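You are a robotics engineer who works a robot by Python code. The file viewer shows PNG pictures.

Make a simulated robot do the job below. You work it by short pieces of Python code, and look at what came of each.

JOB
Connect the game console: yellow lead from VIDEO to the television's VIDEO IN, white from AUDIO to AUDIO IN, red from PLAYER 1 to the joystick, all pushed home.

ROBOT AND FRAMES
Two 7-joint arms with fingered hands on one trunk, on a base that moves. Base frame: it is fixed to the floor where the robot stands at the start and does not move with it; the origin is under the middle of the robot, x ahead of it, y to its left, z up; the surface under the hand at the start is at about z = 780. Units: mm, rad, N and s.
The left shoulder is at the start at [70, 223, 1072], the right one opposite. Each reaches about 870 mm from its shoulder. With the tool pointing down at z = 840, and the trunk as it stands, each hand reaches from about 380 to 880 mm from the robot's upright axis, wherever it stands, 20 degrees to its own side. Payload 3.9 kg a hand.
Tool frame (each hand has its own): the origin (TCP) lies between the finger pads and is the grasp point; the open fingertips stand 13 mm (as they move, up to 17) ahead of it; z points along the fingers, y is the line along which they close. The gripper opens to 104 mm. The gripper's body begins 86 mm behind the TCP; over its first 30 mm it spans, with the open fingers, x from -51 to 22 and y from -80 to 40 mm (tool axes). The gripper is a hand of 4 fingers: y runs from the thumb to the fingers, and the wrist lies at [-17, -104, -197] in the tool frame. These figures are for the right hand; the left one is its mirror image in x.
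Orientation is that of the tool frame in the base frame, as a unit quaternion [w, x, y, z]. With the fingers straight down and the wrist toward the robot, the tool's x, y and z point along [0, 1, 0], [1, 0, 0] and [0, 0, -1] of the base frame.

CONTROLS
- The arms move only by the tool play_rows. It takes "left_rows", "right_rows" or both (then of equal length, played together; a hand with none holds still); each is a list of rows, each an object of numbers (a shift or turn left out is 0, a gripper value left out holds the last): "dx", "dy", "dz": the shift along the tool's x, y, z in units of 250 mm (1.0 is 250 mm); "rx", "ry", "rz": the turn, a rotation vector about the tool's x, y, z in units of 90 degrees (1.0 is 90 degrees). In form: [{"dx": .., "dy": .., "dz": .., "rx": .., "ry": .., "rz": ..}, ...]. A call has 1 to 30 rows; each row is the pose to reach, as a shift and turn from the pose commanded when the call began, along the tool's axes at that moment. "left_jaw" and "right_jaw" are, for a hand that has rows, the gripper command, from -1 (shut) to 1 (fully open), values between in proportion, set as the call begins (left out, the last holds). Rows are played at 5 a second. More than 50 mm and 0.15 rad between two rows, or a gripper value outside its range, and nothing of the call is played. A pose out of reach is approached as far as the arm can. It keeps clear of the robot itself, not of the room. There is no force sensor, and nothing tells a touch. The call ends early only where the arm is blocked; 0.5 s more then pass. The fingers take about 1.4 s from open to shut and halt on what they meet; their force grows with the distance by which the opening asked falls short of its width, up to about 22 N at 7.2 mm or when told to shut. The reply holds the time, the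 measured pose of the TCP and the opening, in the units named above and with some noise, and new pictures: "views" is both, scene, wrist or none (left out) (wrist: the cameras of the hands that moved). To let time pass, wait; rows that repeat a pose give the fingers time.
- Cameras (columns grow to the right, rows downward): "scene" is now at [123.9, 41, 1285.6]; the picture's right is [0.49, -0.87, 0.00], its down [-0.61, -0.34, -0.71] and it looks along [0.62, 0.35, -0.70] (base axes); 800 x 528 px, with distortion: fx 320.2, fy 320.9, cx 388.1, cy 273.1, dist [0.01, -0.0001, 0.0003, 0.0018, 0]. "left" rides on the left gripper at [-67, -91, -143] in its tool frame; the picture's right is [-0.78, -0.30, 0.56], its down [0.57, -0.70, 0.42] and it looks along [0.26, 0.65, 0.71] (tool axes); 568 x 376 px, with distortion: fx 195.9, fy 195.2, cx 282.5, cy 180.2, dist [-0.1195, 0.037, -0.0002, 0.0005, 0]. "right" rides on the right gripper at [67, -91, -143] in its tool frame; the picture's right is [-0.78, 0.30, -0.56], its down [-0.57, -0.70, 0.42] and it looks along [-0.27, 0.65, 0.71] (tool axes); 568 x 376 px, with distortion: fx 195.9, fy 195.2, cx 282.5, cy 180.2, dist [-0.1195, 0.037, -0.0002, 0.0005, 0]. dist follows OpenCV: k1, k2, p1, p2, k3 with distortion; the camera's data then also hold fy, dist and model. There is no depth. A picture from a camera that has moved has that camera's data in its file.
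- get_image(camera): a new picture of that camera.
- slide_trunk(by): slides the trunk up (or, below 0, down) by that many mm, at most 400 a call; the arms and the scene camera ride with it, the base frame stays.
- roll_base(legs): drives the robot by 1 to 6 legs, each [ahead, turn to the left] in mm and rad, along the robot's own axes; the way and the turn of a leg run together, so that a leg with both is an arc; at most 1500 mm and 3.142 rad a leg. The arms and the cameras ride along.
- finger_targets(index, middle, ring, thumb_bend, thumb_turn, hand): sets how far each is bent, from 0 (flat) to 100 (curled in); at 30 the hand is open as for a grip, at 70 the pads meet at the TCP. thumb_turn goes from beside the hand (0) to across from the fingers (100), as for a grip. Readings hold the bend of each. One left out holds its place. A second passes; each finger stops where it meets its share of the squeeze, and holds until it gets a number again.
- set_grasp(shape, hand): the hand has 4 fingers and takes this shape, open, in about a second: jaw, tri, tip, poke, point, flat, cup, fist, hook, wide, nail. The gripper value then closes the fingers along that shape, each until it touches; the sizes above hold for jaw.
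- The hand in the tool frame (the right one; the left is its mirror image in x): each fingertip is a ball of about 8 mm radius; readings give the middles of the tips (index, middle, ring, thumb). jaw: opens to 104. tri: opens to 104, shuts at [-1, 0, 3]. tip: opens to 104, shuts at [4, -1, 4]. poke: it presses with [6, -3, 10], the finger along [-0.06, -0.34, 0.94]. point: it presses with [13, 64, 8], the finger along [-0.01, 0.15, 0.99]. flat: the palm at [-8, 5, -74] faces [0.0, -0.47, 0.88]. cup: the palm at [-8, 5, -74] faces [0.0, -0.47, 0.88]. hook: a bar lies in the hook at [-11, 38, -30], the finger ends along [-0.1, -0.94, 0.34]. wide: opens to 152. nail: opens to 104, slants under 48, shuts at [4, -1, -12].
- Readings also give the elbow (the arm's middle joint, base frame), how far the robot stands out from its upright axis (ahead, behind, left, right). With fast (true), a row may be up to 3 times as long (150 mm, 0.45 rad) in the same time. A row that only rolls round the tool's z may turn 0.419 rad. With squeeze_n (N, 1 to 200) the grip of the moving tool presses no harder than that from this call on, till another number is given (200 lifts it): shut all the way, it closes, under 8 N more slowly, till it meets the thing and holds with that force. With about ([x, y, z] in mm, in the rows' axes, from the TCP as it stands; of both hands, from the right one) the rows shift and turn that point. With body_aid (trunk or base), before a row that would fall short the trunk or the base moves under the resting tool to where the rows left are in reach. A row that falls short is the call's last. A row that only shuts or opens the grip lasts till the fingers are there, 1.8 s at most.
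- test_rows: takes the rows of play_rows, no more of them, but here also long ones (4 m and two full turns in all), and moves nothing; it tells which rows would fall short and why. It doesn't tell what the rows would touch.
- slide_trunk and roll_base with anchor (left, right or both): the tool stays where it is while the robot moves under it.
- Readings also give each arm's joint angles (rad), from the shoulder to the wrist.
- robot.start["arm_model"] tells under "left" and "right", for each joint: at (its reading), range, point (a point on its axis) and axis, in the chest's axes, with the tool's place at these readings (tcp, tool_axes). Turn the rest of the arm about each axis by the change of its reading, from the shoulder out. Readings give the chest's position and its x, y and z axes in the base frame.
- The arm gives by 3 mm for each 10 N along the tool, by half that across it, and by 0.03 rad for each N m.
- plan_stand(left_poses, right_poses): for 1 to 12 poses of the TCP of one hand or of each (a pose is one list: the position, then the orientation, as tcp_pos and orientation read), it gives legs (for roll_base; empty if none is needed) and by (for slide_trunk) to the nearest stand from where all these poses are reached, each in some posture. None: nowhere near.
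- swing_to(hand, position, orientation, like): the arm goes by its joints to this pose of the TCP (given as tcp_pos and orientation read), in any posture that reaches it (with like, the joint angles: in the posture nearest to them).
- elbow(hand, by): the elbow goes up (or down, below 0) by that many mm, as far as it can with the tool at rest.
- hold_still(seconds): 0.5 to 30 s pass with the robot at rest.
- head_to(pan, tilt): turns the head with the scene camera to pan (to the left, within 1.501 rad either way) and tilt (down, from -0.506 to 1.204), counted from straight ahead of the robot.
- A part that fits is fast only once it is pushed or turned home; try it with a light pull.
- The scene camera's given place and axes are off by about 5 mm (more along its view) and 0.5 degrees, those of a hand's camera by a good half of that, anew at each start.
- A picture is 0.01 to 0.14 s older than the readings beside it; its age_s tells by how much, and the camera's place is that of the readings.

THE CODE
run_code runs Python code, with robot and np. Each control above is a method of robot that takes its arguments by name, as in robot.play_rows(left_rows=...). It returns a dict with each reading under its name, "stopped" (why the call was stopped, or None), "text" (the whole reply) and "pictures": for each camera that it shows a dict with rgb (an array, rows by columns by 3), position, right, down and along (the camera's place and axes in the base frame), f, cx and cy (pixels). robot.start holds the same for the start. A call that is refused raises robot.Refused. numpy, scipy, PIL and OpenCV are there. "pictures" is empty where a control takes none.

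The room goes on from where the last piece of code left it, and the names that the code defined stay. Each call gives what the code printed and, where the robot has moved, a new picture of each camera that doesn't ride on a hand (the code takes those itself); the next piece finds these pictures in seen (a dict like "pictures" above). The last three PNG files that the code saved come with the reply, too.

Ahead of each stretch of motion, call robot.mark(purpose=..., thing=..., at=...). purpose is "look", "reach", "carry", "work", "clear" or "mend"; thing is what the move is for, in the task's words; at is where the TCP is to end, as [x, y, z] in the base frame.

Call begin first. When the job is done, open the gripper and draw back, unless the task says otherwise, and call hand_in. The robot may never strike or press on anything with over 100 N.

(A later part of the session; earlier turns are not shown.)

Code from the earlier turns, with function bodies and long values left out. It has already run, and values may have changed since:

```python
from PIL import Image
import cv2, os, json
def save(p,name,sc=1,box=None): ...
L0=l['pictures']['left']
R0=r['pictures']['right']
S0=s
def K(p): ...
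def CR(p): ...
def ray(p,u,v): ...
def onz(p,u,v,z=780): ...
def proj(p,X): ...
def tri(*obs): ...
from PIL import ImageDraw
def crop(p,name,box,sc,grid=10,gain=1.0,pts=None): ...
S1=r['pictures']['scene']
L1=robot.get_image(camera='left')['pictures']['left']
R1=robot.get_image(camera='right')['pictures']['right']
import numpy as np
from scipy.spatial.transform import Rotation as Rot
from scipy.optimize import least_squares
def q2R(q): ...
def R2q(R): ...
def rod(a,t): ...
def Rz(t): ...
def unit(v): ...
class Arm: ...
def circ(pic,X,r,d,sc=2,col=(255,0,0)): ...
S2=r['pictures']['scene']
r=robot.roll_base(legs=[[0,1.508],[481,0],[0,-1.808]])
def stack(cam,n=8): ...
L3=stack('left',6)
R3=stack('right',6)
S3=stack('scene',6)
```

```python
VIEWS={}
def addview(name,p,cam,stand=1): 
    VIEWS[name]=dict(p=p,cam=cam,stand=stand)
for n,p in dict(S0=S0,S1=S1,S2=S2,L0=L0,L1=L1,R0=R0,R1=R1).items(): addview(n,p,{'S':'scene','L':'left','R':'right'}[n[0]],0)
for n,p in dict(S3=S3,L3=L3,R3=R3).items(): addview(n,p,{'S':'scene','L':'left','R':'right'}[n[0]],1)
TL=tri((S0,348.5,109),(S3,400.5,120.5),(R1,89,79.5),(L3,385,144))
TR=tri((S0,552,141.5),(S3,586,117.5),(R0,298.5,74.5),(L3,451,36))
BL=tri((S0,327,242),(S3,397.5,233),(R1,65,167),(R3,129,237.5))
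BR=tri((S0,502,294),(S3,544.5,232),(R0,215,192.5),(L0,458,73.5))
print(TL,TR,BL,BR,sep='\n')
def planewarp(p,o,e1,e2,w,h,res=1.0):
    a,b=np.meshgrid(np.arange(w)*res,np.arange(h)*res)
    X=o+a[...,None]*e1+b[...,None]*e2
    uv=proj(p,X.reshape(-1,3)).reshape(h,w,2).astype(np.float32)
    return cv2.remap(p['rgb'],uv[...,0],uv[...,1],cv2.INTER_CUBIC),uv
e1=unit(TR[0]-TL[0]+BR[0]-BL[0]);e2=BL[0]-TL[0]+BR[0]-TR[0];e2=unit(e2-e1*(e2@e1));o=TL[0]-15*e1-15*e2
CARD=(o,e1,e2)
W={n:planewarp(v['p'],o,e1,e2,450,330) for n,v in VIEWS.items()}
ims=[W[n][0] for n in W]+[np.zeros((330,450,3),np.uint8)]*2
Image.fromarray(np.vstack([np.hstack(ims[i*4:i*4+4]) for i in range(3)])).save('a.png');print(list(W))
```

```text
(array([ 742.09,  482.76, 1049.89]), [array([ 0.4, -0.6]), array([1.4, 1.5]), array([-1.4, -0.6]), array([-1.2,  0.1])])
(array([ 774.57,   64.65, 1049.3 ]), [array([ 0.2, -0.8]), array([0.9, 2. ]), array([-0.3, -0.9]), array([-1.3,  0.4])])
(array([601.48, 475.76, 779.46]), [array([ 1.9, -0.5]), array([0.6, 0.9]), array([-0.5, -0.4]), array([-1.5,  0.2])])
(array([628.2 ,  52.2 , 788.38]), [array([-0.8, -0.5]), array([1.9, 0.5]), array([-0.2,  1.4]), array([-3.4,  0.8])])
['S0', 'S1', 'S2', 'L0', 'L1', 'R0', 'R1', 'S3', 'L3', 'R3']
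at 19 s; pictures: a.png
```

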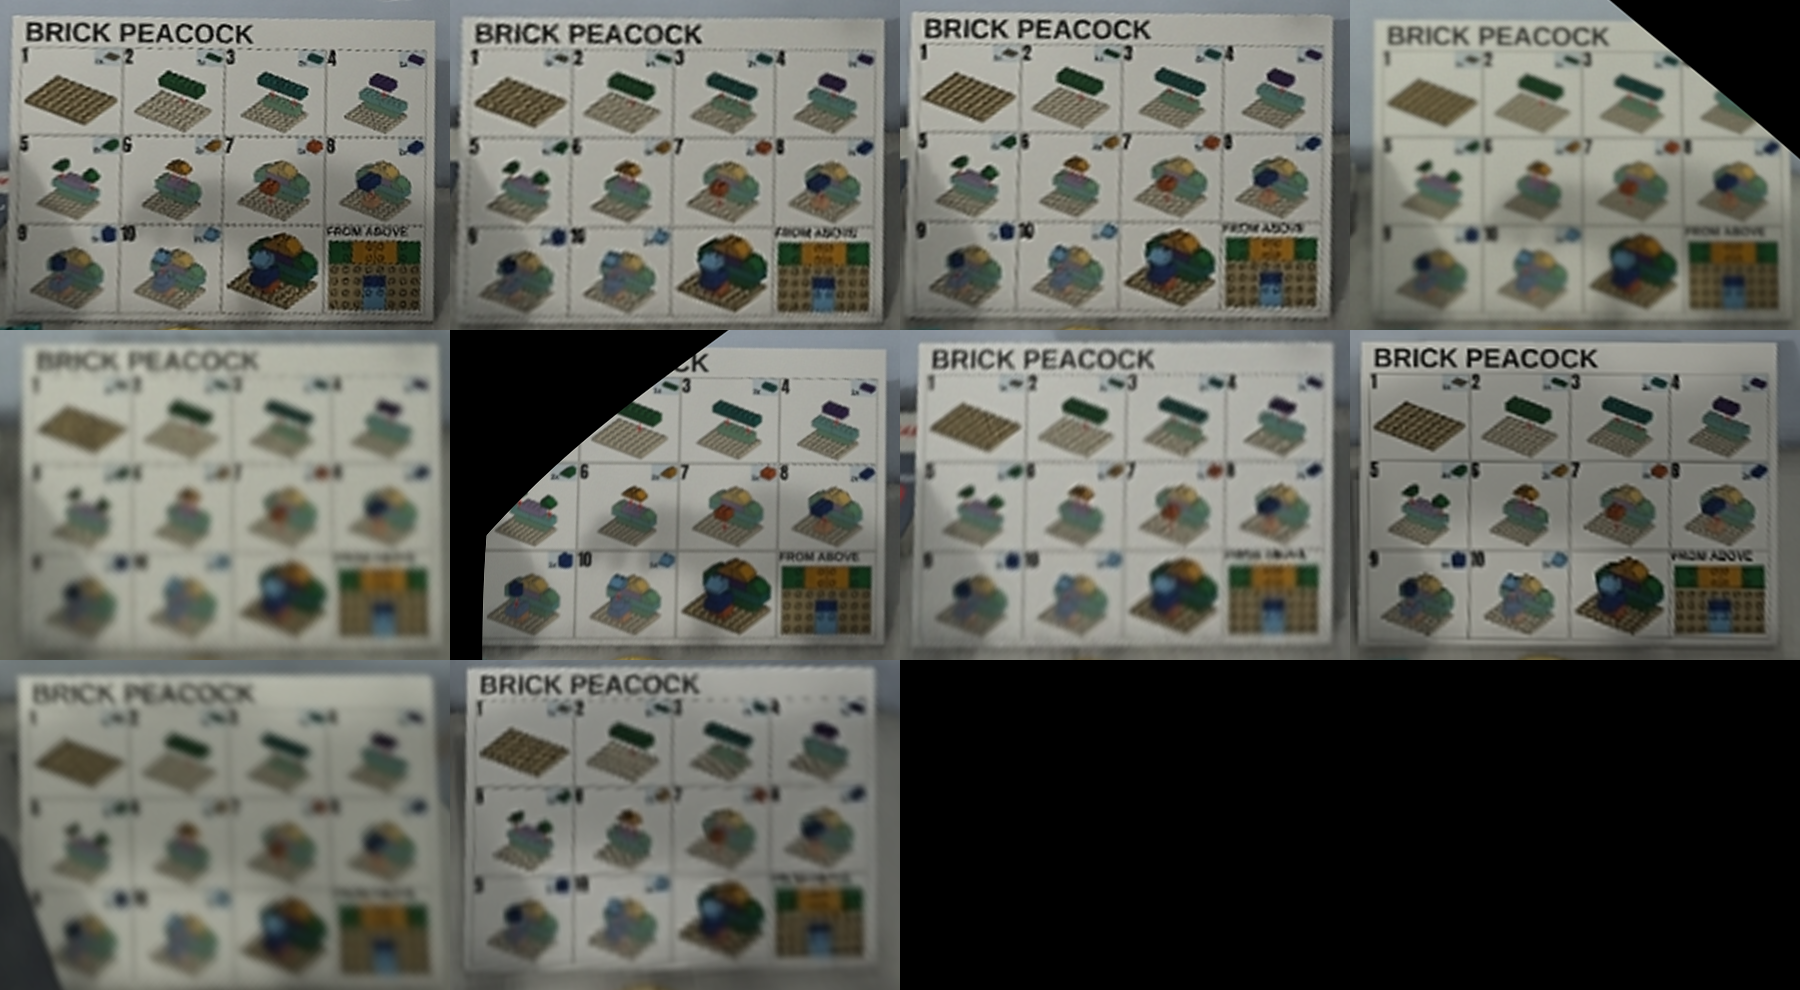

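```python
OBS={}  # name -> {view:(u,v,sigma)}
def gray(a,s=0):
    g=cv2.cvtColor(a,cv2.COLOR_RGB2GRAY).astype(np.float32)
    return cv2.GaussianBlur(g,(0,0),s) if s else g
def subpix(m):
    j,i=np.unravel_index(np.argmax(m),m.shape)
    if i in(0,m.shape[1]-1) or j in(0,m.shape[0]-1): return None
    dx=.5*(m[j,i-1]-m[j,i+1])/(m[j,i-1]-2*m[j,i]+m[j,i+1]);dy=.5*(m[j-1,i]-m[j+1,i])/(m[j-1,i]-2*m[j,i]+m[j+1,i])
    return i+dx,j+dy,m[j,i]
REFC=W['S3'][0];refg=gray(REFC,2.0)
CP=[(70+101*i,y) for i in range(4) for y in(92,178,268)]+[(75,48),(200,48)]
def cardobs(name,p):
    w,uv=planewarp(p,*CARD,450,330);g=gray(w,1.5);valid=(uv[...,0]>1)&(uv[...,1]>1)&(uv[...,0]<p['rgb'].shape[1]-2)&(uv[...,1]<p['rgb'].shape[0]-2)
    n=0
    for k,(x,y) in enumerate(CP):
        hw,hh,s=40,30,16
        T=refg[y-hh:y+hh+1,x-hw:x+hw+1]
        x0,y0=max(x-hw-s,0),max(y-hh-s,0)
        m=cv2.matchTemplate(g[y0:y+hh+s+1,x0:x+hw+s+1],T,cv2.TM_CCOEFF_NORMED);r=subpix(m)
        if r is None or r[2]<0.85: continue
        a,b=x0+r[0]+hw,y0+r[1]+hh
        if not valid[int(b)-hh:int(b)+hh,int(a)-hw:int(a)+hw].all(): continue
        q=proj(p,CARD[0]+a*CARD[1]+b*CARD[2]);OBS.setdefault('c%d'%k,{})[name]=(q[0],q[1],0.2);n+=1
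    return n
for n,v in VIEWS.items(): print(n,cardobs(n,v['p']),end='; ')
def score(a,col):
    a=a.astype(float)+3;R,G,B=a[...,0],a[...,1],a[...,2]
    if col=='red': return R-(G+B)/2
    if col=='yellow': return (R+G)/2-B
    if col=='blue': return B-(R+G)/2
    if col=='green': return G-(R+B)/2
    if col=='teal': return (G+B)/2-R
    if col=='purple': return (R+B)/2-G
    if col=='white': return np.minimum(np.minimum(R,G),B)
def blob(p,uv,col,rad=14,frac=0.5):
    H,Wd=p['rgb'].shape[:2];u,v=int(round(uv[0])),int(round(uv[1]))
    x0,y0,x1,y1=max(u-rad,0),max(v-rad,0),min(u+rad+1,Wd),min(v+rad+1,H)
    if x1-x0<5 or y1-y0<5: return None
    s=score(p['rgb'][y0:y1,x0:x1],col).astype(np.float32);s=cv2.resize(s,None,fx=4,fy=4,interpolation=cv2.INTER_CUBIC)
    lo=np.percentile(s,25);hi=np.percentile(s,99)
    m=(s>lo+frac*(hi-lo)).astype(np.uint8)
    from scipy.ndimage import binary_fill_holes
    m=binary_fill_holes(m).astype(np.uint8)
    n,lab,stats,cen=cv2.connectedComponentsWithStats(m)
    if n<2: return None
    cen=(cen+.5)/4-.5+[x0,y0]
    sc=[np.linalg.norm(cen[i]-uv)+ (100 if stats[i,4]<0.2*stats[1:,4].max() else 0) for i in range(1,n)];i=1+int(np.argmin(sc))
    return cen[i][0],cen[i][1],stats[i,4]/16,hi-lo
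def addblob(name,col,sig,d,rad=14):
    for vn,uv in d.items():
        b=blob(VIEWS[vn]['p'],np.array(uv,float),col,rad);OBS.setdefault(name,{})[vn]=(b[0],b[1],sig)
        if np.hypot(b[0]-uv[0],b[1]-uv[1])>2.5: print('far',name,vn,b)
addblob('P1','red',0.25,dict(S0=(321,197.7),S1=(384,257.5),S2=(315.5,132.5),L1=(320.5,209),R1=(65,122.7),L3=(393,200.5),R3=(107,195.7)),10)
addblob('P2','blue',0.3,dict(R1=(41,110.5),L3=(384,215)),10)
addblob('knob','red',0.4,dict(L1=(259.5,284.5),L3=(368,322),S3=(226.5,228.5)),10)
addblob('VIN','yellow',0.25,dict(S0=(203,241.5),S1=(298.5,287.5),S2=(230.5,185),L0=(258,290.5),S3=(311.5,281)),10)
addblob('bluer','blue',0.7,dict(S0=(546,301),S1=(540,379.5),S2=(487,224),L0=(491,39),L1=(465,135),R0=(250,205),R1=(210,235),S3=(575,226),L3=(504,80),R3=(267,241)),20)
addblob('teal1','teal',0.7,dict(S0=(323,250.5),S1=(380,305),S2=(325,187),L0=(328,194),L1=(364,228),R1=(55,178),S3=(403.5,245),R3=(131,250)),24)
addblob('purple','purple',0.7,dict(S0=(308,332),S1=(365,373.5),S2=(325,255.5),L0=(436,244),L1=(430,263),S3=(444.5,316.5),R3=(155,324)),28)
addblob('teal2','teal',0.7,dict(S0=(560,377),S1=(533,442),S2=(485,277),L1=(533,153),R1=(199,282),S3=(601,278)),28)
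addblob('orange','yellow',0.7,dict(S0=(308,274),S1=(367,325),S2=(316,209),L0=(350,218),L1=(379,245),R1=(28,202),S3=(408,272),R3=(129,278)),22)
MOUNT={c:np.zeros(6) for c in('scene','left','right')}
def corr(p,m,base=None,pv=None):
    R=CR(p);q=dict(p);R2=R@Rot.from_rotvec(m[:3]/1000).as_matrix();pos=np.array(p['position'])+R@m[3:]
    if pv is not None:
        R2=Rot.from_rotvec(pv[:3]/1000).as_matrix()@R2;pos=pos+pv[3:]
    if base is not None:
        B=Rz(base[2]/1000);R2=B@R2;pos=B@pos+[base[0],base[1],0]
    q['position']=pos;q['right'],q['down'],q['along']=R2.T;return q
def fproj(p,X):
    c=(X-p['position'])@np.array([p['right'],p['down'],p['along']]).T;x=c[...,0]/c[...,2];y=c[...,1]/c[...,2];k1,k2,p1,p2,k3=p['dist'];r=x*x+y*y;d=1+k1*r+k2*r*r
    return np.stack([p['f']*(x*d+2*p1*x*y+p2*(r+2*x*x))+p['cx'],p['fy']*(y*d+p1*(r+2*y*y)+2*p2*x*y)+p['cy']],-1)
PTS={};PV={};BASE={0:np.zeros(3)};KNOWN={}
def bundle(verbose=True):
    from scipy.sparse import lil_matrix
    names=[n for n in OBS if len(OBS[n])>=2 or n in KNOWN];vs=list(VIEWS);cams=['scene','left','right'];stands=sorted({v['stand'] for v in VIEWS.values()}-{1})
    for n in names:
        if n not in PTS: PTS[n]=np.array(KNOWN[n][0],float) if n in KNOWN else tri(*[(VIEWS[v]['p'],*o[:2]) for v,o in OBS[n].items()])[0]
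    x0=np.r_[np.concatenate([MOUNT[c] for c in cams]),np.concatenate([BASE.get(s,np.zeros(3)) for s in stands]),np.concatenate([PV.get(v,np.zeros(6)) for v in vs]),np.concatenate([PTS[n] for n in names])]
    o1=18+3*len(stands);o2=o1+6*len(vs)
    per={v:([i for i,n in enumerate(names) if v in OBS[n]],np.array([OBS[n][v] for n in names if v in OBS[n]]).reshape(-1,3)) for v in vs}
    def cam(x,i):
        v=VIEWS[vs[i]];c=cams.index(v['cam']);s=v['stand']
        return corr(v['p'],x[6*c:6*c+6],None if s==1 else x[18+3*stands.index(s):21+3*stands.index(s)],x[o1+6*i:o1+6*i+6])
    pri=np.r_[[9,9,9,5,5,7],[5,5,5,3,3,4],[5,5,5,3,3,4],[5,5,5]*len(stands),[1.0,1.0,1.0,.5,.5,.5]*len(vs)]
    def f(x):
        X=x[o2:].reshape(-1,3);r=[x[:o2]/pri]
        for i,v in enumerate(vs):
            idx,ob=per[v]
            if idx:
                e=((fproj(cam(x,i),X[idx])-ob[:,:2])/ob[:,2:3]).ravel();r.append(np.sign(e)*np.sqrt(8*(np.sqrt(1+e*e/4)-1)))
        for n in KNOWN:
            if n in names: r.append((X[names.index(n)]-KNOWN[n][0])/KNOWN[n][1])
        return np.concatenate(r)
    s=least_squares(f,x0,method='lm' if len(x0)<400 else 'trf',max_nfev=20000 if len(x0)<400 else 15,x_scale=1.0,diff_step=None);x=s.x
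    cov=np.linalg.inv(s.jac.T@s.jac);sd=np.sqrt(np.diag(cov))
    for i,c in enumerate(cams): MOUNT[c]=x[6*i:6*i+6]
    for i,st_ in enumerate(stands): BASE[st_]=x[18+3*i:21+3*i]
    for i,v in enumerate(vs): PV[v]=x[o1+6*i:o1+6*i+6];VIEWS[v]['c']=cam(x,i)
    for i,n in enumerate(names): PTS[n]=x[o2+3*i:o2+3*i+3]
    if verbose:
        print('rms',np.sqrt(np.mean(s.fun**2)))
        for i,c in enumerate(cams): print(c,MOUNT[c],sd[6*i:6*i+6])
        print('base',BASE)
        for i,n in enumerate(names):
            if n[0]!='c' or not n[1].isdigit(): print(n,PTS[n],sd[o2+3*i:o2+3*i+3],'res',max(np.linalg.norm(fproj(VIEWS[v]['c'],PTS[n])-o[:2]) for v,o in OBS[n].items()).round(2))
bundle()
for v in PV: print(v,PV[v])
```

```text
S0 14; S1 14; S2 14; L0 13; L1 14; R0 8; R1 14; S3 14; L3 14; R3 14; rms 0.44511802974292036
scene [-4.    7.08 -1.48  2.98 -2.15  7.87] [2.05 1.76 2.09 2.11 1.94 1.87]
left [-2.98 -3.56 -1.98 -1.29  0.14  2.22] [2.1  1.91 1.94 1.66 1.98 1.89]
right [-2.85  4.68 -3.36  0.55  1.71 -0.47] [2.22 1.97 1.97 1.96 1.7  1.86]
base {0: array([ 0.03,  0.46, -0.39])}
P1 [705.3  558.36 820.34] [1.94 2.29 2.3 ] res 1.32
P2 [700.96 618.71 819.11] [2.   2.38 2.67] res 0.03
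knob [538.27 910.73 868.13] [2.24 2.62 3.78] res 0.17
VIN [429.76 684.36 816.32] [1.89 2.3  2.45] res 0.09
bluer [651.59 -34.83 792.18] [2.56 2.65 2.53] res 0.38
teal1 [559.08 447.51 793.24] [2.23 2.43 3.02] res 0.9
purple [362.38 334.91 794.5 ] [2.09 2.31 2.8 ] res 0.58
teal2 [493.88 -82.88 793.03] [2.71 2.68 3.01] res 0.67
orange [480.25 432.38 790.89] [2.08 2.37 2.86] res 0.18
S0 [-0.3  -0.26  0.27 -0.01  0.    0.13]
S1 [ 0.23  0.03  0.01  0.06  0.11 -0.09]
S2 [-0.09  0.14 -0.24 -0.07 -0.06  0.01]
L0 [-0.11 -0.29  0.92  0.11  0.41  0.21]
L1 [ 0.31  1.14 -0.85 -0.3  -0.28 -0.33]
R0 [-0.25  0.38  0.06 -0.04  0.04 -0.3 ]
R1 [ 0.08 -0.92 -0.3   0.26 -0.22  0.47]
S3 [-0.02  0.1  -0.11  0.   -0.07 -0.04]
L3 [-0.43 -0.75  0.12  0.17 -0.17  0.11]
R3 [ 0.14  0.54  0.19 -0.17  0.23 -0.18]
at 19 s; pictures: none, as the robot has not moved
```

```python
C={n:v['c'] for n,v in VIEWS.items()}
def cc(p,cam): return corr(p,MOUNT[cam])
def T(**d): 
    X,r=tri(*[(C[k],*uv) for k,uv in d.items()]);return X,np.round([np.linalg.norm(x) for x in r],1)
print('TV BRb',T(R1=(56,146.5),S0=(317,225),S1=(378,281.5),R3=(111.5,222)))
print('TV BRt',T(L1=(311,204),S0=(300,133.5),S1=(377,229),R3=(100.5,194),L3=(413,177.5),S3=(376.5,167)))
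print('TV BLt',T(L3=(362.5,260),S3=(265.5,167),S1=(313,198.5),S2=(210,68.5)))
print('TV FLt',T(L3=(453.5,325.5),S0=(136,151),S1=(267.5,233),S2=(166.5,122.5),L1=(275.5,301)))
print('TV FRt',T(L3=(520,217),S0=(233,176),S1=(329,268),L1=(343.5,258)))
print('TV FRb',T(S0=(268,272.5),S3=(378.5,283),L0=(325,250.5),S1=(340.5,318.5)))
print('handle',T(L3=(445.5,212),S3=(349,196.5),S2=(254.5,103)),T(L3=(414,264),S3=(285,196),S2=(208,91)))
zc=820
for n,uv in dict(P1=(393,200.5),P2=(384,215),V=(375,229.5),A=(366,244)).items():
    col=dict(P1='red',P2='blue',V='yellow',A='white')[n];b=blob(L3,np.array(uv),col,7);print(n,onz(C['L3'],b[0],b[1],zc),b)
print('cons',onz(C['L3'],373,182,zc),onz(C['L3'],338,237,zc),onz(C['R3'],116,209.5,zc),onz(C['R3'],127.5,171,zc),onz(C['R3'],15,151.5,zc))
print('joy corners',T(L3=(345,305),S3=(231,211.3)),T(L3=(375,336),S3=(222,247.5)))
print('table back',onz(C['S3'],210,167.5),onz(C['S3'],590,165.5),onz(C['L3'],298,289))
print('switch',T(S3=(326,43.5),L3=(316.5,157),R3=(59,68)),T(S3=(405.5,43.5),R3=(156,100),L3=(349,112)),T(R3=(160.5,69),L3=(336,87),S1=(439,130.5)))
print('card',T(S0=(348.5,109),S3=(400.5,120.5),R1=(89,79.5),L3=(385,144)),T(S0=(552,141.5),S3=(586,117.5),R0=(298.5,74.5),L3=(451,36)),T(S0=(327,242),S3=(397.5,233),R1=(65,167),R3=(129,237.5)),T(S0=(502,294),S3=(544.5,232),R0=(215,192.5),L0=(458,73.5)))
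print('card2',T(S3=(127,110.5),L3=(254,321)),T(S3=(181,226),L3=(328,347),S2=(161,111)))
# orthophoto of table
im,_=planewarp(C['S3'],np.array([700,620,786.]),np.array([0,-1.,0]),np.array([-1.,0,0]),1440,800,0.5)
def gridim(im,x0,y0,res,step=50):
    im=Image.fromarray(im);d=ImageDraw.Draw(im)
    for y in range(int(y0//step*step),int(y0-im.width*res),-step): X=(y0-y)/res;d.line([X,0,X,10],fill=(255,255,0));d.text((X+2,10),str(y),fill=(255,255,0))
    for x in range(int(x0//step*step),int(x0-im.height*res),-step): Y=(x0-x)/res;d.line([0,Y,10,Y],fill=(255,255,0));d.text((12,Y-5),str(x),fill=(255,255,0))
    return im
gridim(im,700,620,0.5).save('a.png')
im,_=planewarp(C['S0'],np.array([700,620,786.]),np.array([0,-1.,0]),np.array([-1.,0,0]),1440,800,0.5);gridim(im,700,620,0.5).save('b.png')
im,_=planewarp(C['R0'],np.array([660,420,786.]),np.array([0,-1.,0]),np.array([-1.,0,0]),1500,1000,0.3);gridim(im,660,420,0.3,20).save('c.png')
```

```text
TV BRb (array([637.15, 526.02, 784.49]), array([1.1, 0.7, 1.6, 0.3]))
TV BRt (array([ 639.42,  527.16, 1014.51]), array([0.9, 1.7, 1.2, 0.7, 0.9, 0.9]))
TV BLt (array([ 619.28,  773.36, 1014.1 ]), array([0.3, 0.9, 0.8, 0.1]))
TV FLt (array([ 426.66,  755.74, 1011.01]), array([2.2, 0.6, 1. , 1.2, 0.6]))
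TV FRt (array([ 444.57,  515.  , 1015.18]), array([1.3, 1.4, 0.8, 0.5]))
TV FRb (array([445.84, 511.91, 786.38]), array([0.4, 0.6, 1.1, 0.2]))
handle (array([ 540.87,  575.58, 1042.23]), array([2.3, 1.4, 2.7])) (array([ 532.55,  706.02, 1036.52]), array([2.8, 0.6, 2. ]))
P1 [705.56 558.54 820.  ] (np.float64(393.14964285714285), np.float64(200.57107142857143), np.float64(43.75), np.float32(73.98905))
P2 [700.58 618.87 820.  ] (np.float64(384.28442513368987), np.float64(215.02874331550802), np.float64(46.75), np.float32(43.80846))
V [695.58 678.72 820.  ] (np.float64(375.2204142011834), np.float64(229.52921597633136), np.float64(42.25), np.float32(93.89641))
A [693.5  739.32 820.  ] (np.float64(365.08285876993165), np.float64(243.7383257403189), np.float64(54.875), np.float32(110.84665))
cons [806.96 532.71 820.  ] [785.56 781.5  820.  ] [668.28 522.06 820.  ] [805.   534.56 820.  ] [783.2 778.3 820. ]
joy corners (array([622.09, 941.81, 812.45]), array([0.2, 0.2])) (array([507.06, 937.27, 816.32]), array([0., 0.]))
table back [ 791.61 1064.02  780.  ] [ 878.95 -121.19  780.  ] [ 795.48 1048.87  780.  ]
switch (array([ 818.5 ,  637.01, 1158.36]), array([0.6, 0.7, 0.7])) (array([ 836.17,  479.25, 1152.55]), array([0.9, 1.4, 1.5])) (array([ 838.33,  479.56, 1239.9 ]), array([0.9, 0.6, 0.1]))
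card (array([ 747.54,  479.19, 1042.32]), array([0.5, 0.4, 0.6, 0.3])) (array([ 780.39,   60.72, 1044.78]), array([0.4, 0.7, 0. , 0.3])) (array([599.92, 467.27, 780.24]), array([0.2, 0.7, 0.6, 0.6])) (array([632.29,  47.97, 783.55]), array([1.7, 0.5, 0.7, 0.8]))
card2 (array([ 727.1 , 1099.99, 1047.04]), array([1.1, 0.9])) (array([ 583.95, 1092.65,  782.01]), array([0.7, 0.1, 0.5]))
at 19 s; pictures: a.png, b.png, c.png
```

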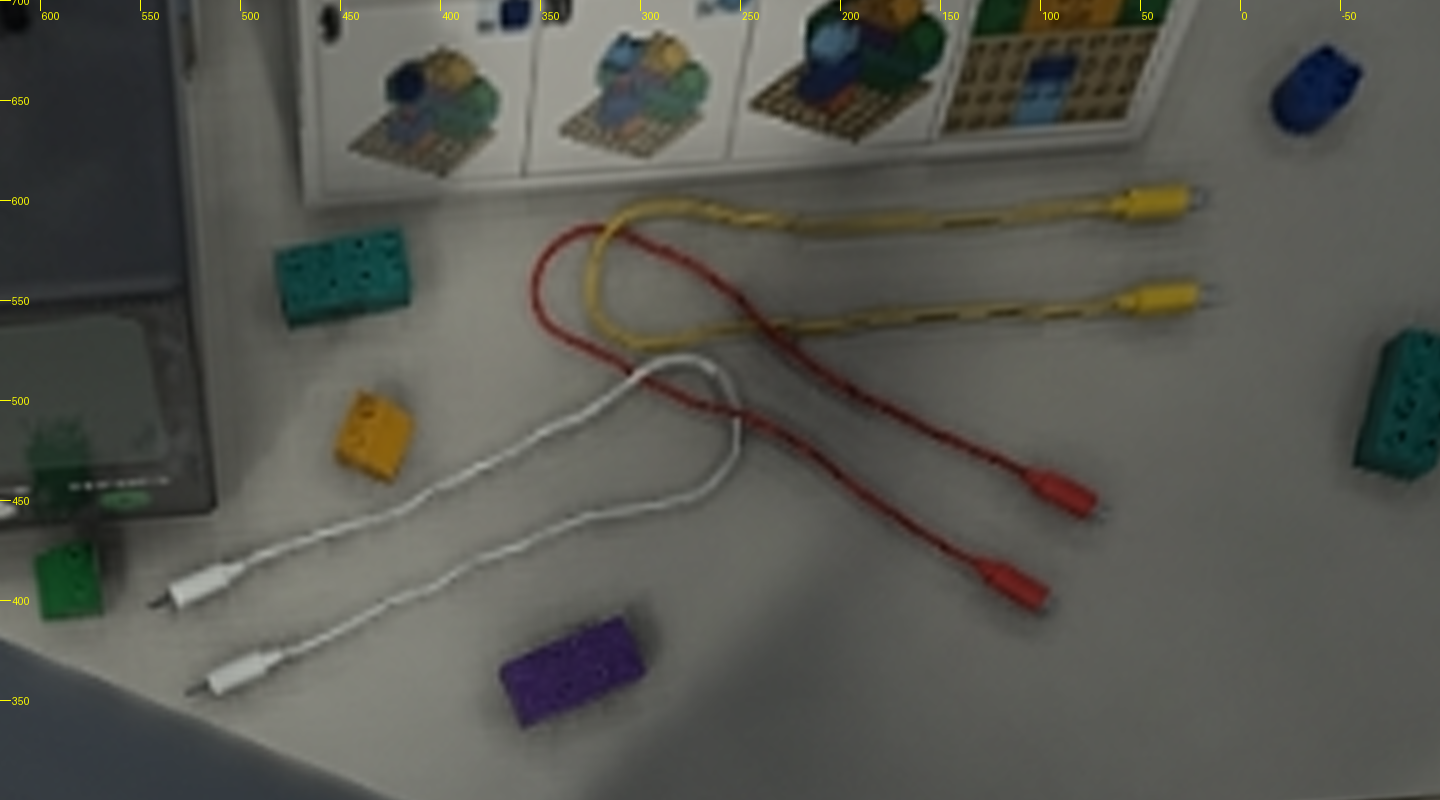

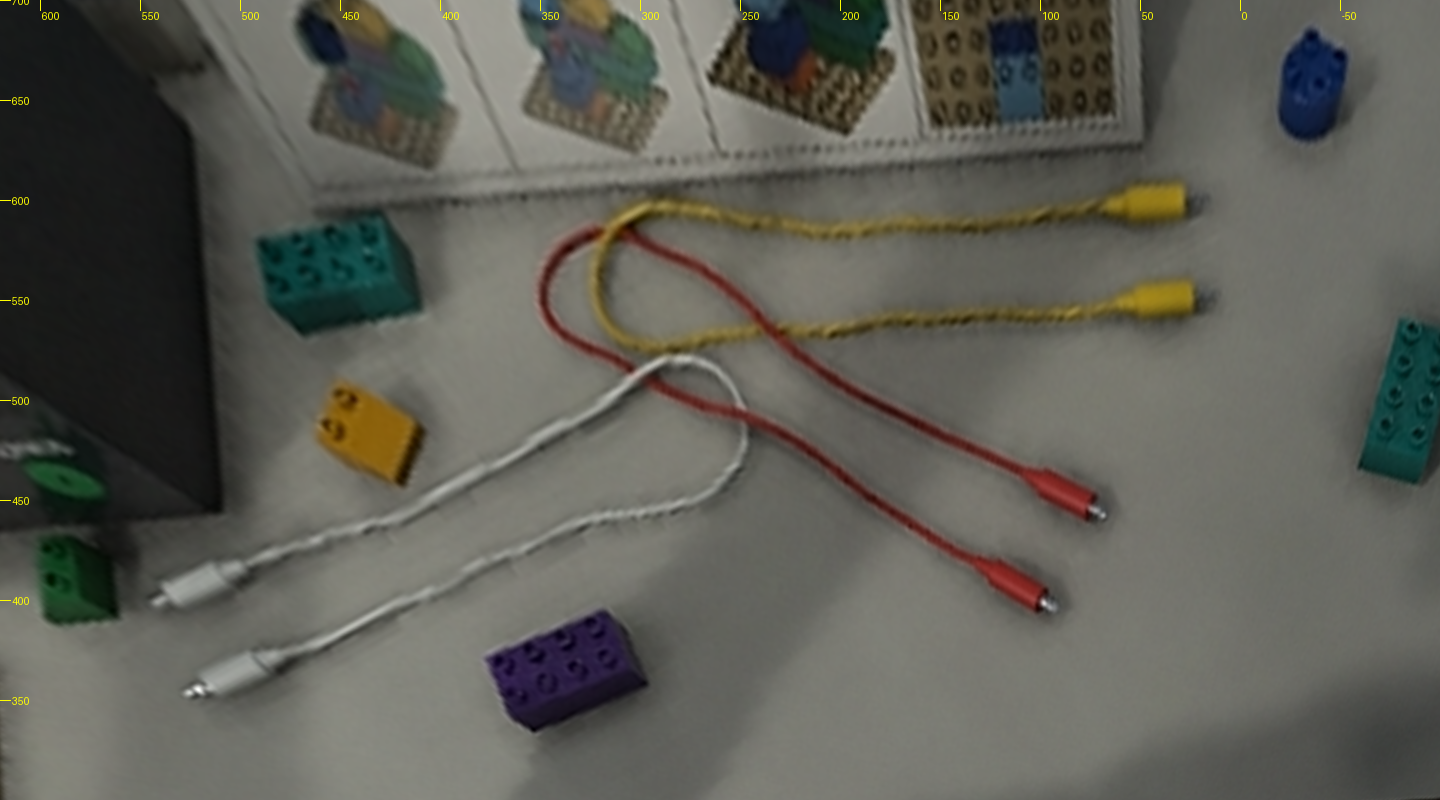

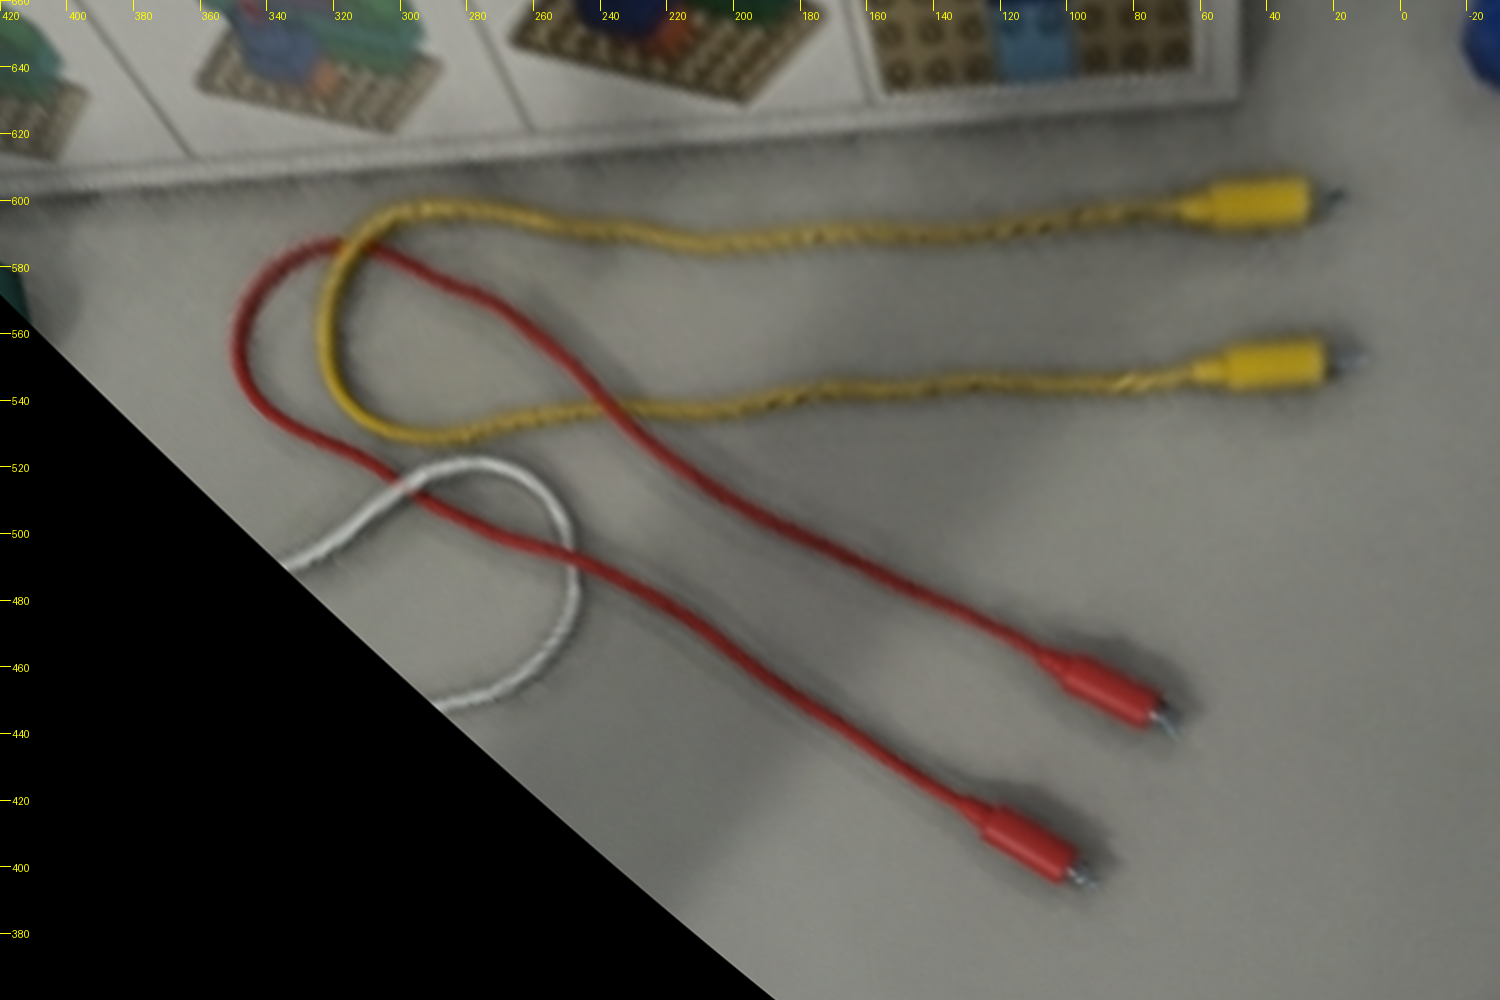

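```python
robot.mark(purpose="reach",thing="plugs of the yellow lead",at=[521,303,1400])
r=robot.set_grasp(shape='tip',hand='right')
r=robot.set_grasp(shape='tip',hand='left')
r=robot.head_to(pan=0.25,tilt=0.7)
print(r['text']);ST=r
S4=stack('scene',3);R4=stack('right',3);L4=stack('left',3)
crop(S4,'a.png',(0,0,800,528),2,50,1.3);crop(R4,'b.png',(200,100,480,340),4,20,1.6)
```

```text
time: 21.7
left_tcp_pos: [597.1, 759.2, 1399.1]
left_orientation: [0.0, 0.829, 0.559, 0.0]
left_width: 98.2
left_shape: tip
left_bend: [32.0, 93.0, 95.0, 30.0, 98.0]
left_fingertips: [[-12.4, 59.0, 3.4], [11.4, -3.1, -45.7], [30.0, -7.4, -54.2], [-0.2, -60.3, 1.6]]
left_joint angles: [0.007, 1.105, 0.819, 2.257, 1.351, -1.895, 0.335]
left_elbow: [321.8, 913.9, 1311.6]
right_tcp_pos: [521.5, 303.1, 1399.6]
right_orientation: [0.0, 0.829, 0.559, 0.0]
right_width: 98.1
right_shape: tip
right_bend: [32.0, 93.0, 95.0, 30.0, 98.0]
right_fingertips: [[11.8, 57.6, 2.8], [-11.6, -2.6, -46.4], [-29.4, -7.1, -53.9], [0.8, -59.8, 0.7]]
right_joint angles: [1.632, 0.899, -0.962, 1.799, -1.887, 1.684, -1.953]
right_elbow: [244.4, 42.4, 1513.0]
trunk travel left (down, up): [-875.0, 65.0]
robot x, y, heading: [55.0, 494.1, -0.38]
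stands out: [573.0, 244.0, 563.0, 412.0]
chest position: [52.7, 492.1, 1422.2]
chest axes: [[0.927, -0.3751, -0.0001], [0.3751, 0.927, -0.0002], [0.0002, 0.0001, 1.0]]
head pan, tilt: [0.251, 0.698]
at 22 s; pictures: scene, a.png, b.png
```

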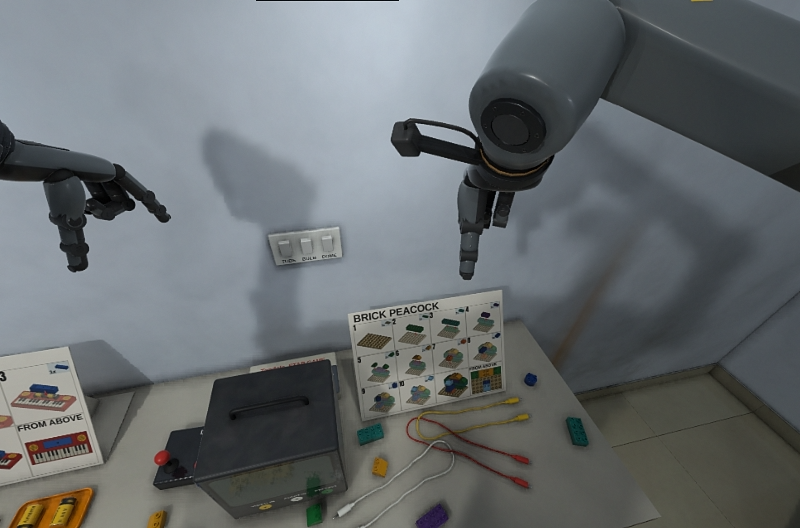

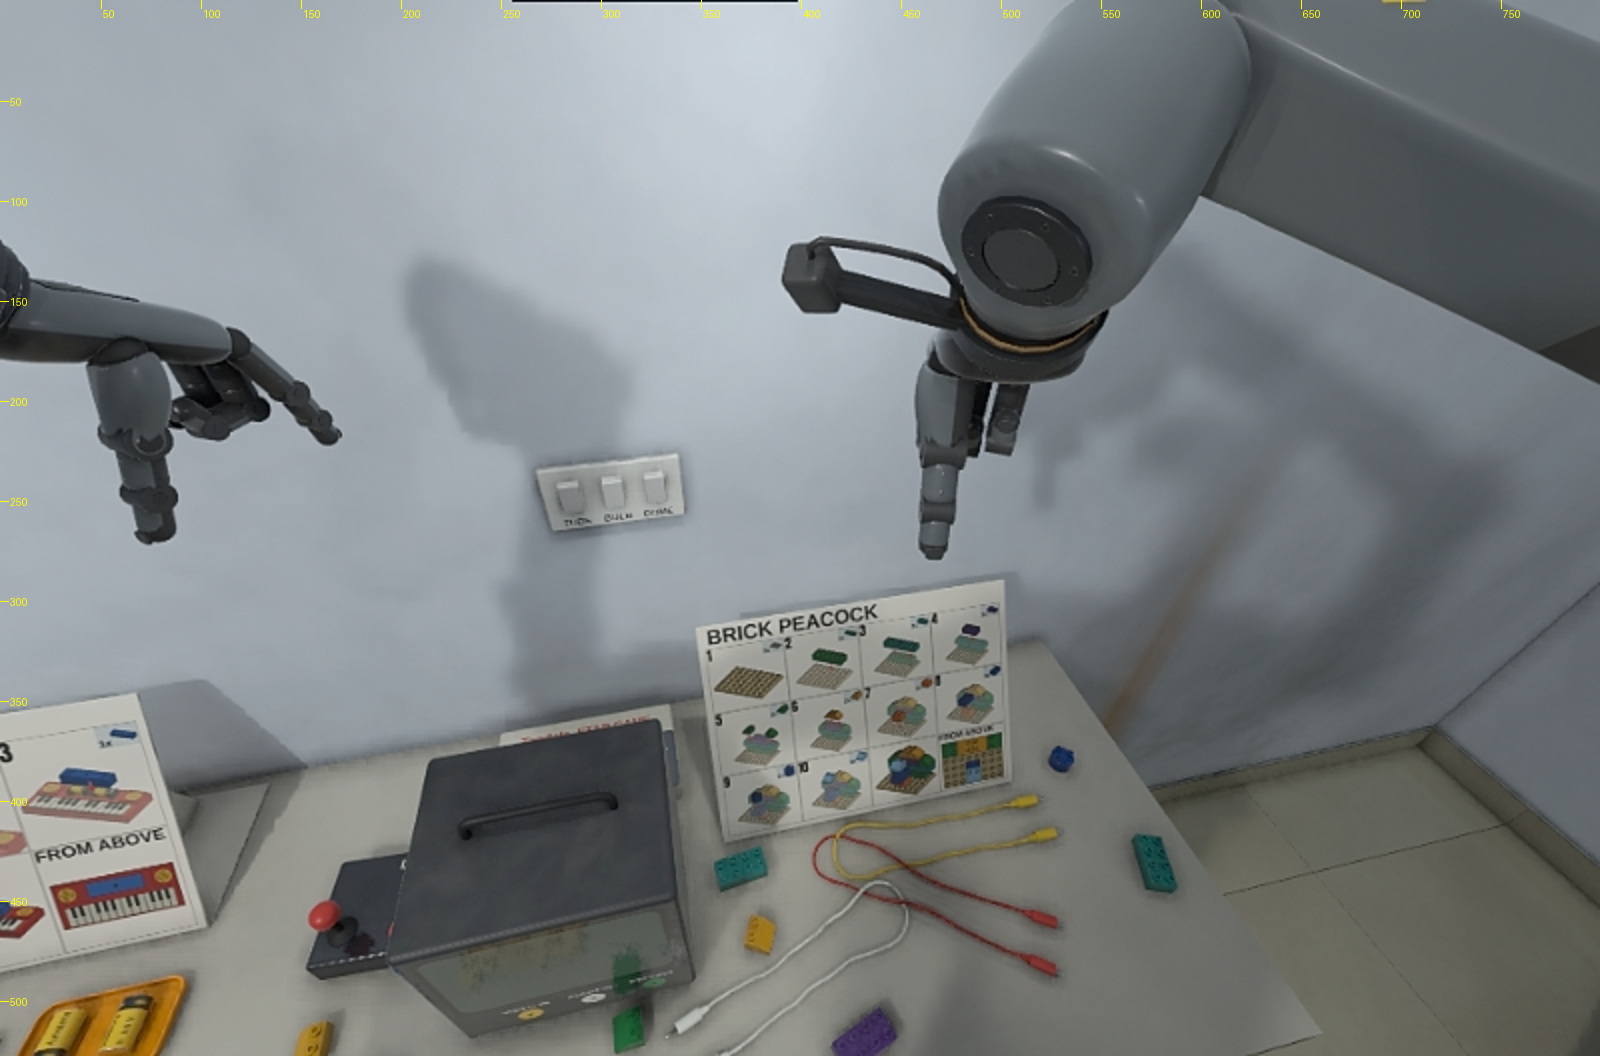

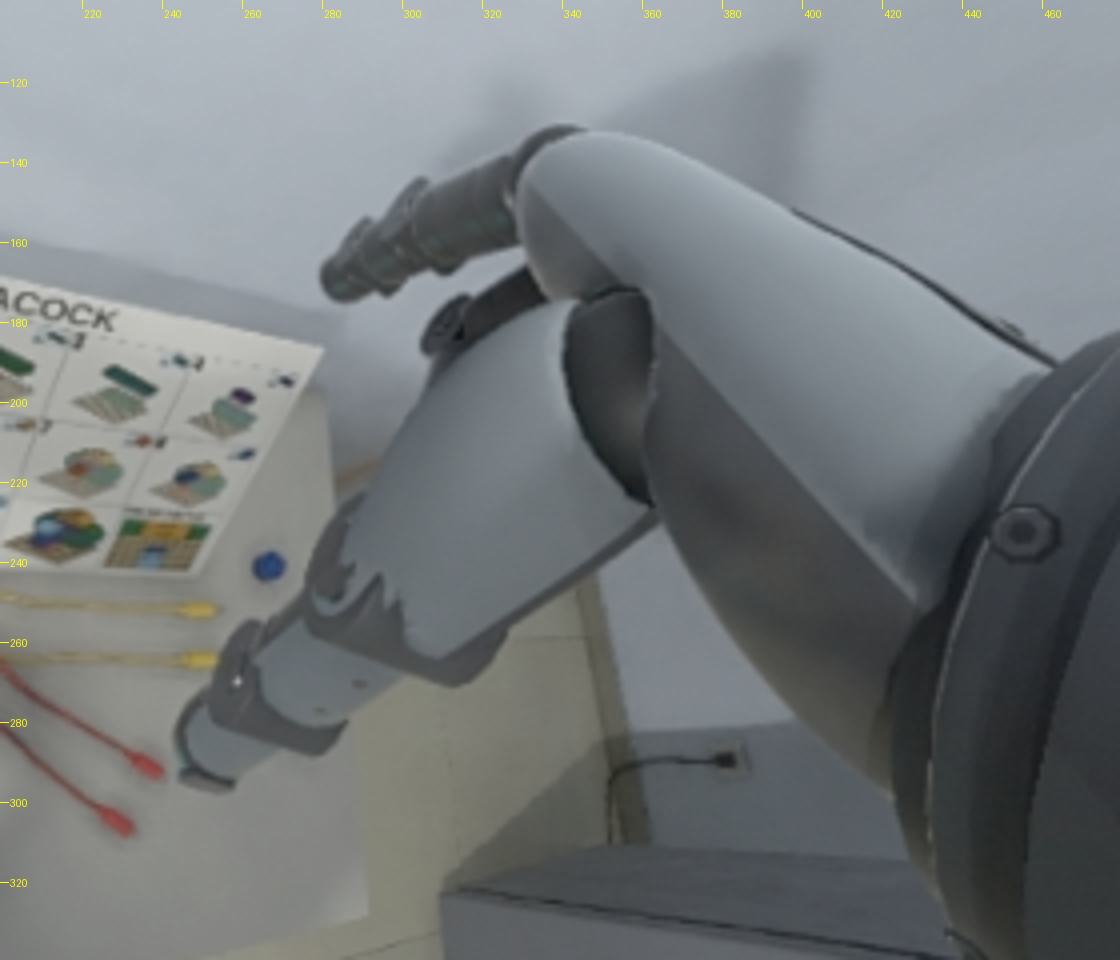

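```python
addview('S4',S4,'scene');cardobs('S4',S4)
S4c=cc(S4,'scene')
def pose(st,h): return np.array(st[h+'_tcp_pos'],float),q2R(st[h+'_orientation'])
pL,RL=pose(ST,'left');pR,RR=pose(ST,'right')
ims=[]
for xx in(-8,11,31):
    im,_=planewarp(S4c,pL+RL@[xx,-110,-140],RL[:,1],RL[:,2],950,850,0.2)
    im=Image.fromarray((255*(im/255.)**(1/1.6)).astype(np.uint8));d=ImageDraw.Draw(im)
    for y in range(-100,81,20): d.line([(y+110)*5,0,(y+110)*5,850],fill=(255,255,0) if y==0 else (120,120,60));d.text(((y+110)*5+2,2),str(y),fill=(255,255,0))
    for z in range(-120,31,20): d.line([0,(z+140)*5,950,(z+140)*5],fill=(255,255,0) if z==0 else (120,120,60));d.text((2,(z+140)*5+2),str(z),fill=(255,255,0))
    for f in ST['left_fingertips']:
        if abs(f[0]-xx)<9: d.ellipse([(f[1]-8+110)*5,(f[2]-8+140)*5,(f[1]+8+110)*5,(f[2]+8+140)*5],outline=(0,255,255))
    ims.append(np.array(im))
Image.fromarray(np.hstack([ims[0],ims[2]])).save('a.png')
print(RL.T@(S4c['position']-pL),RR.T@(S4c['position']-pR))
crop(S4,'b.png',(430,150,550,290),8,10,1.6,pts=proj(S4c,[pR+RR@f for f in ST['right_fingertips']]))
```

```text
[-431.54 -261.24 -239.48] [  19.64 -362.13 -238.98]
at 22 s; pictures: a.png, b.png
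```

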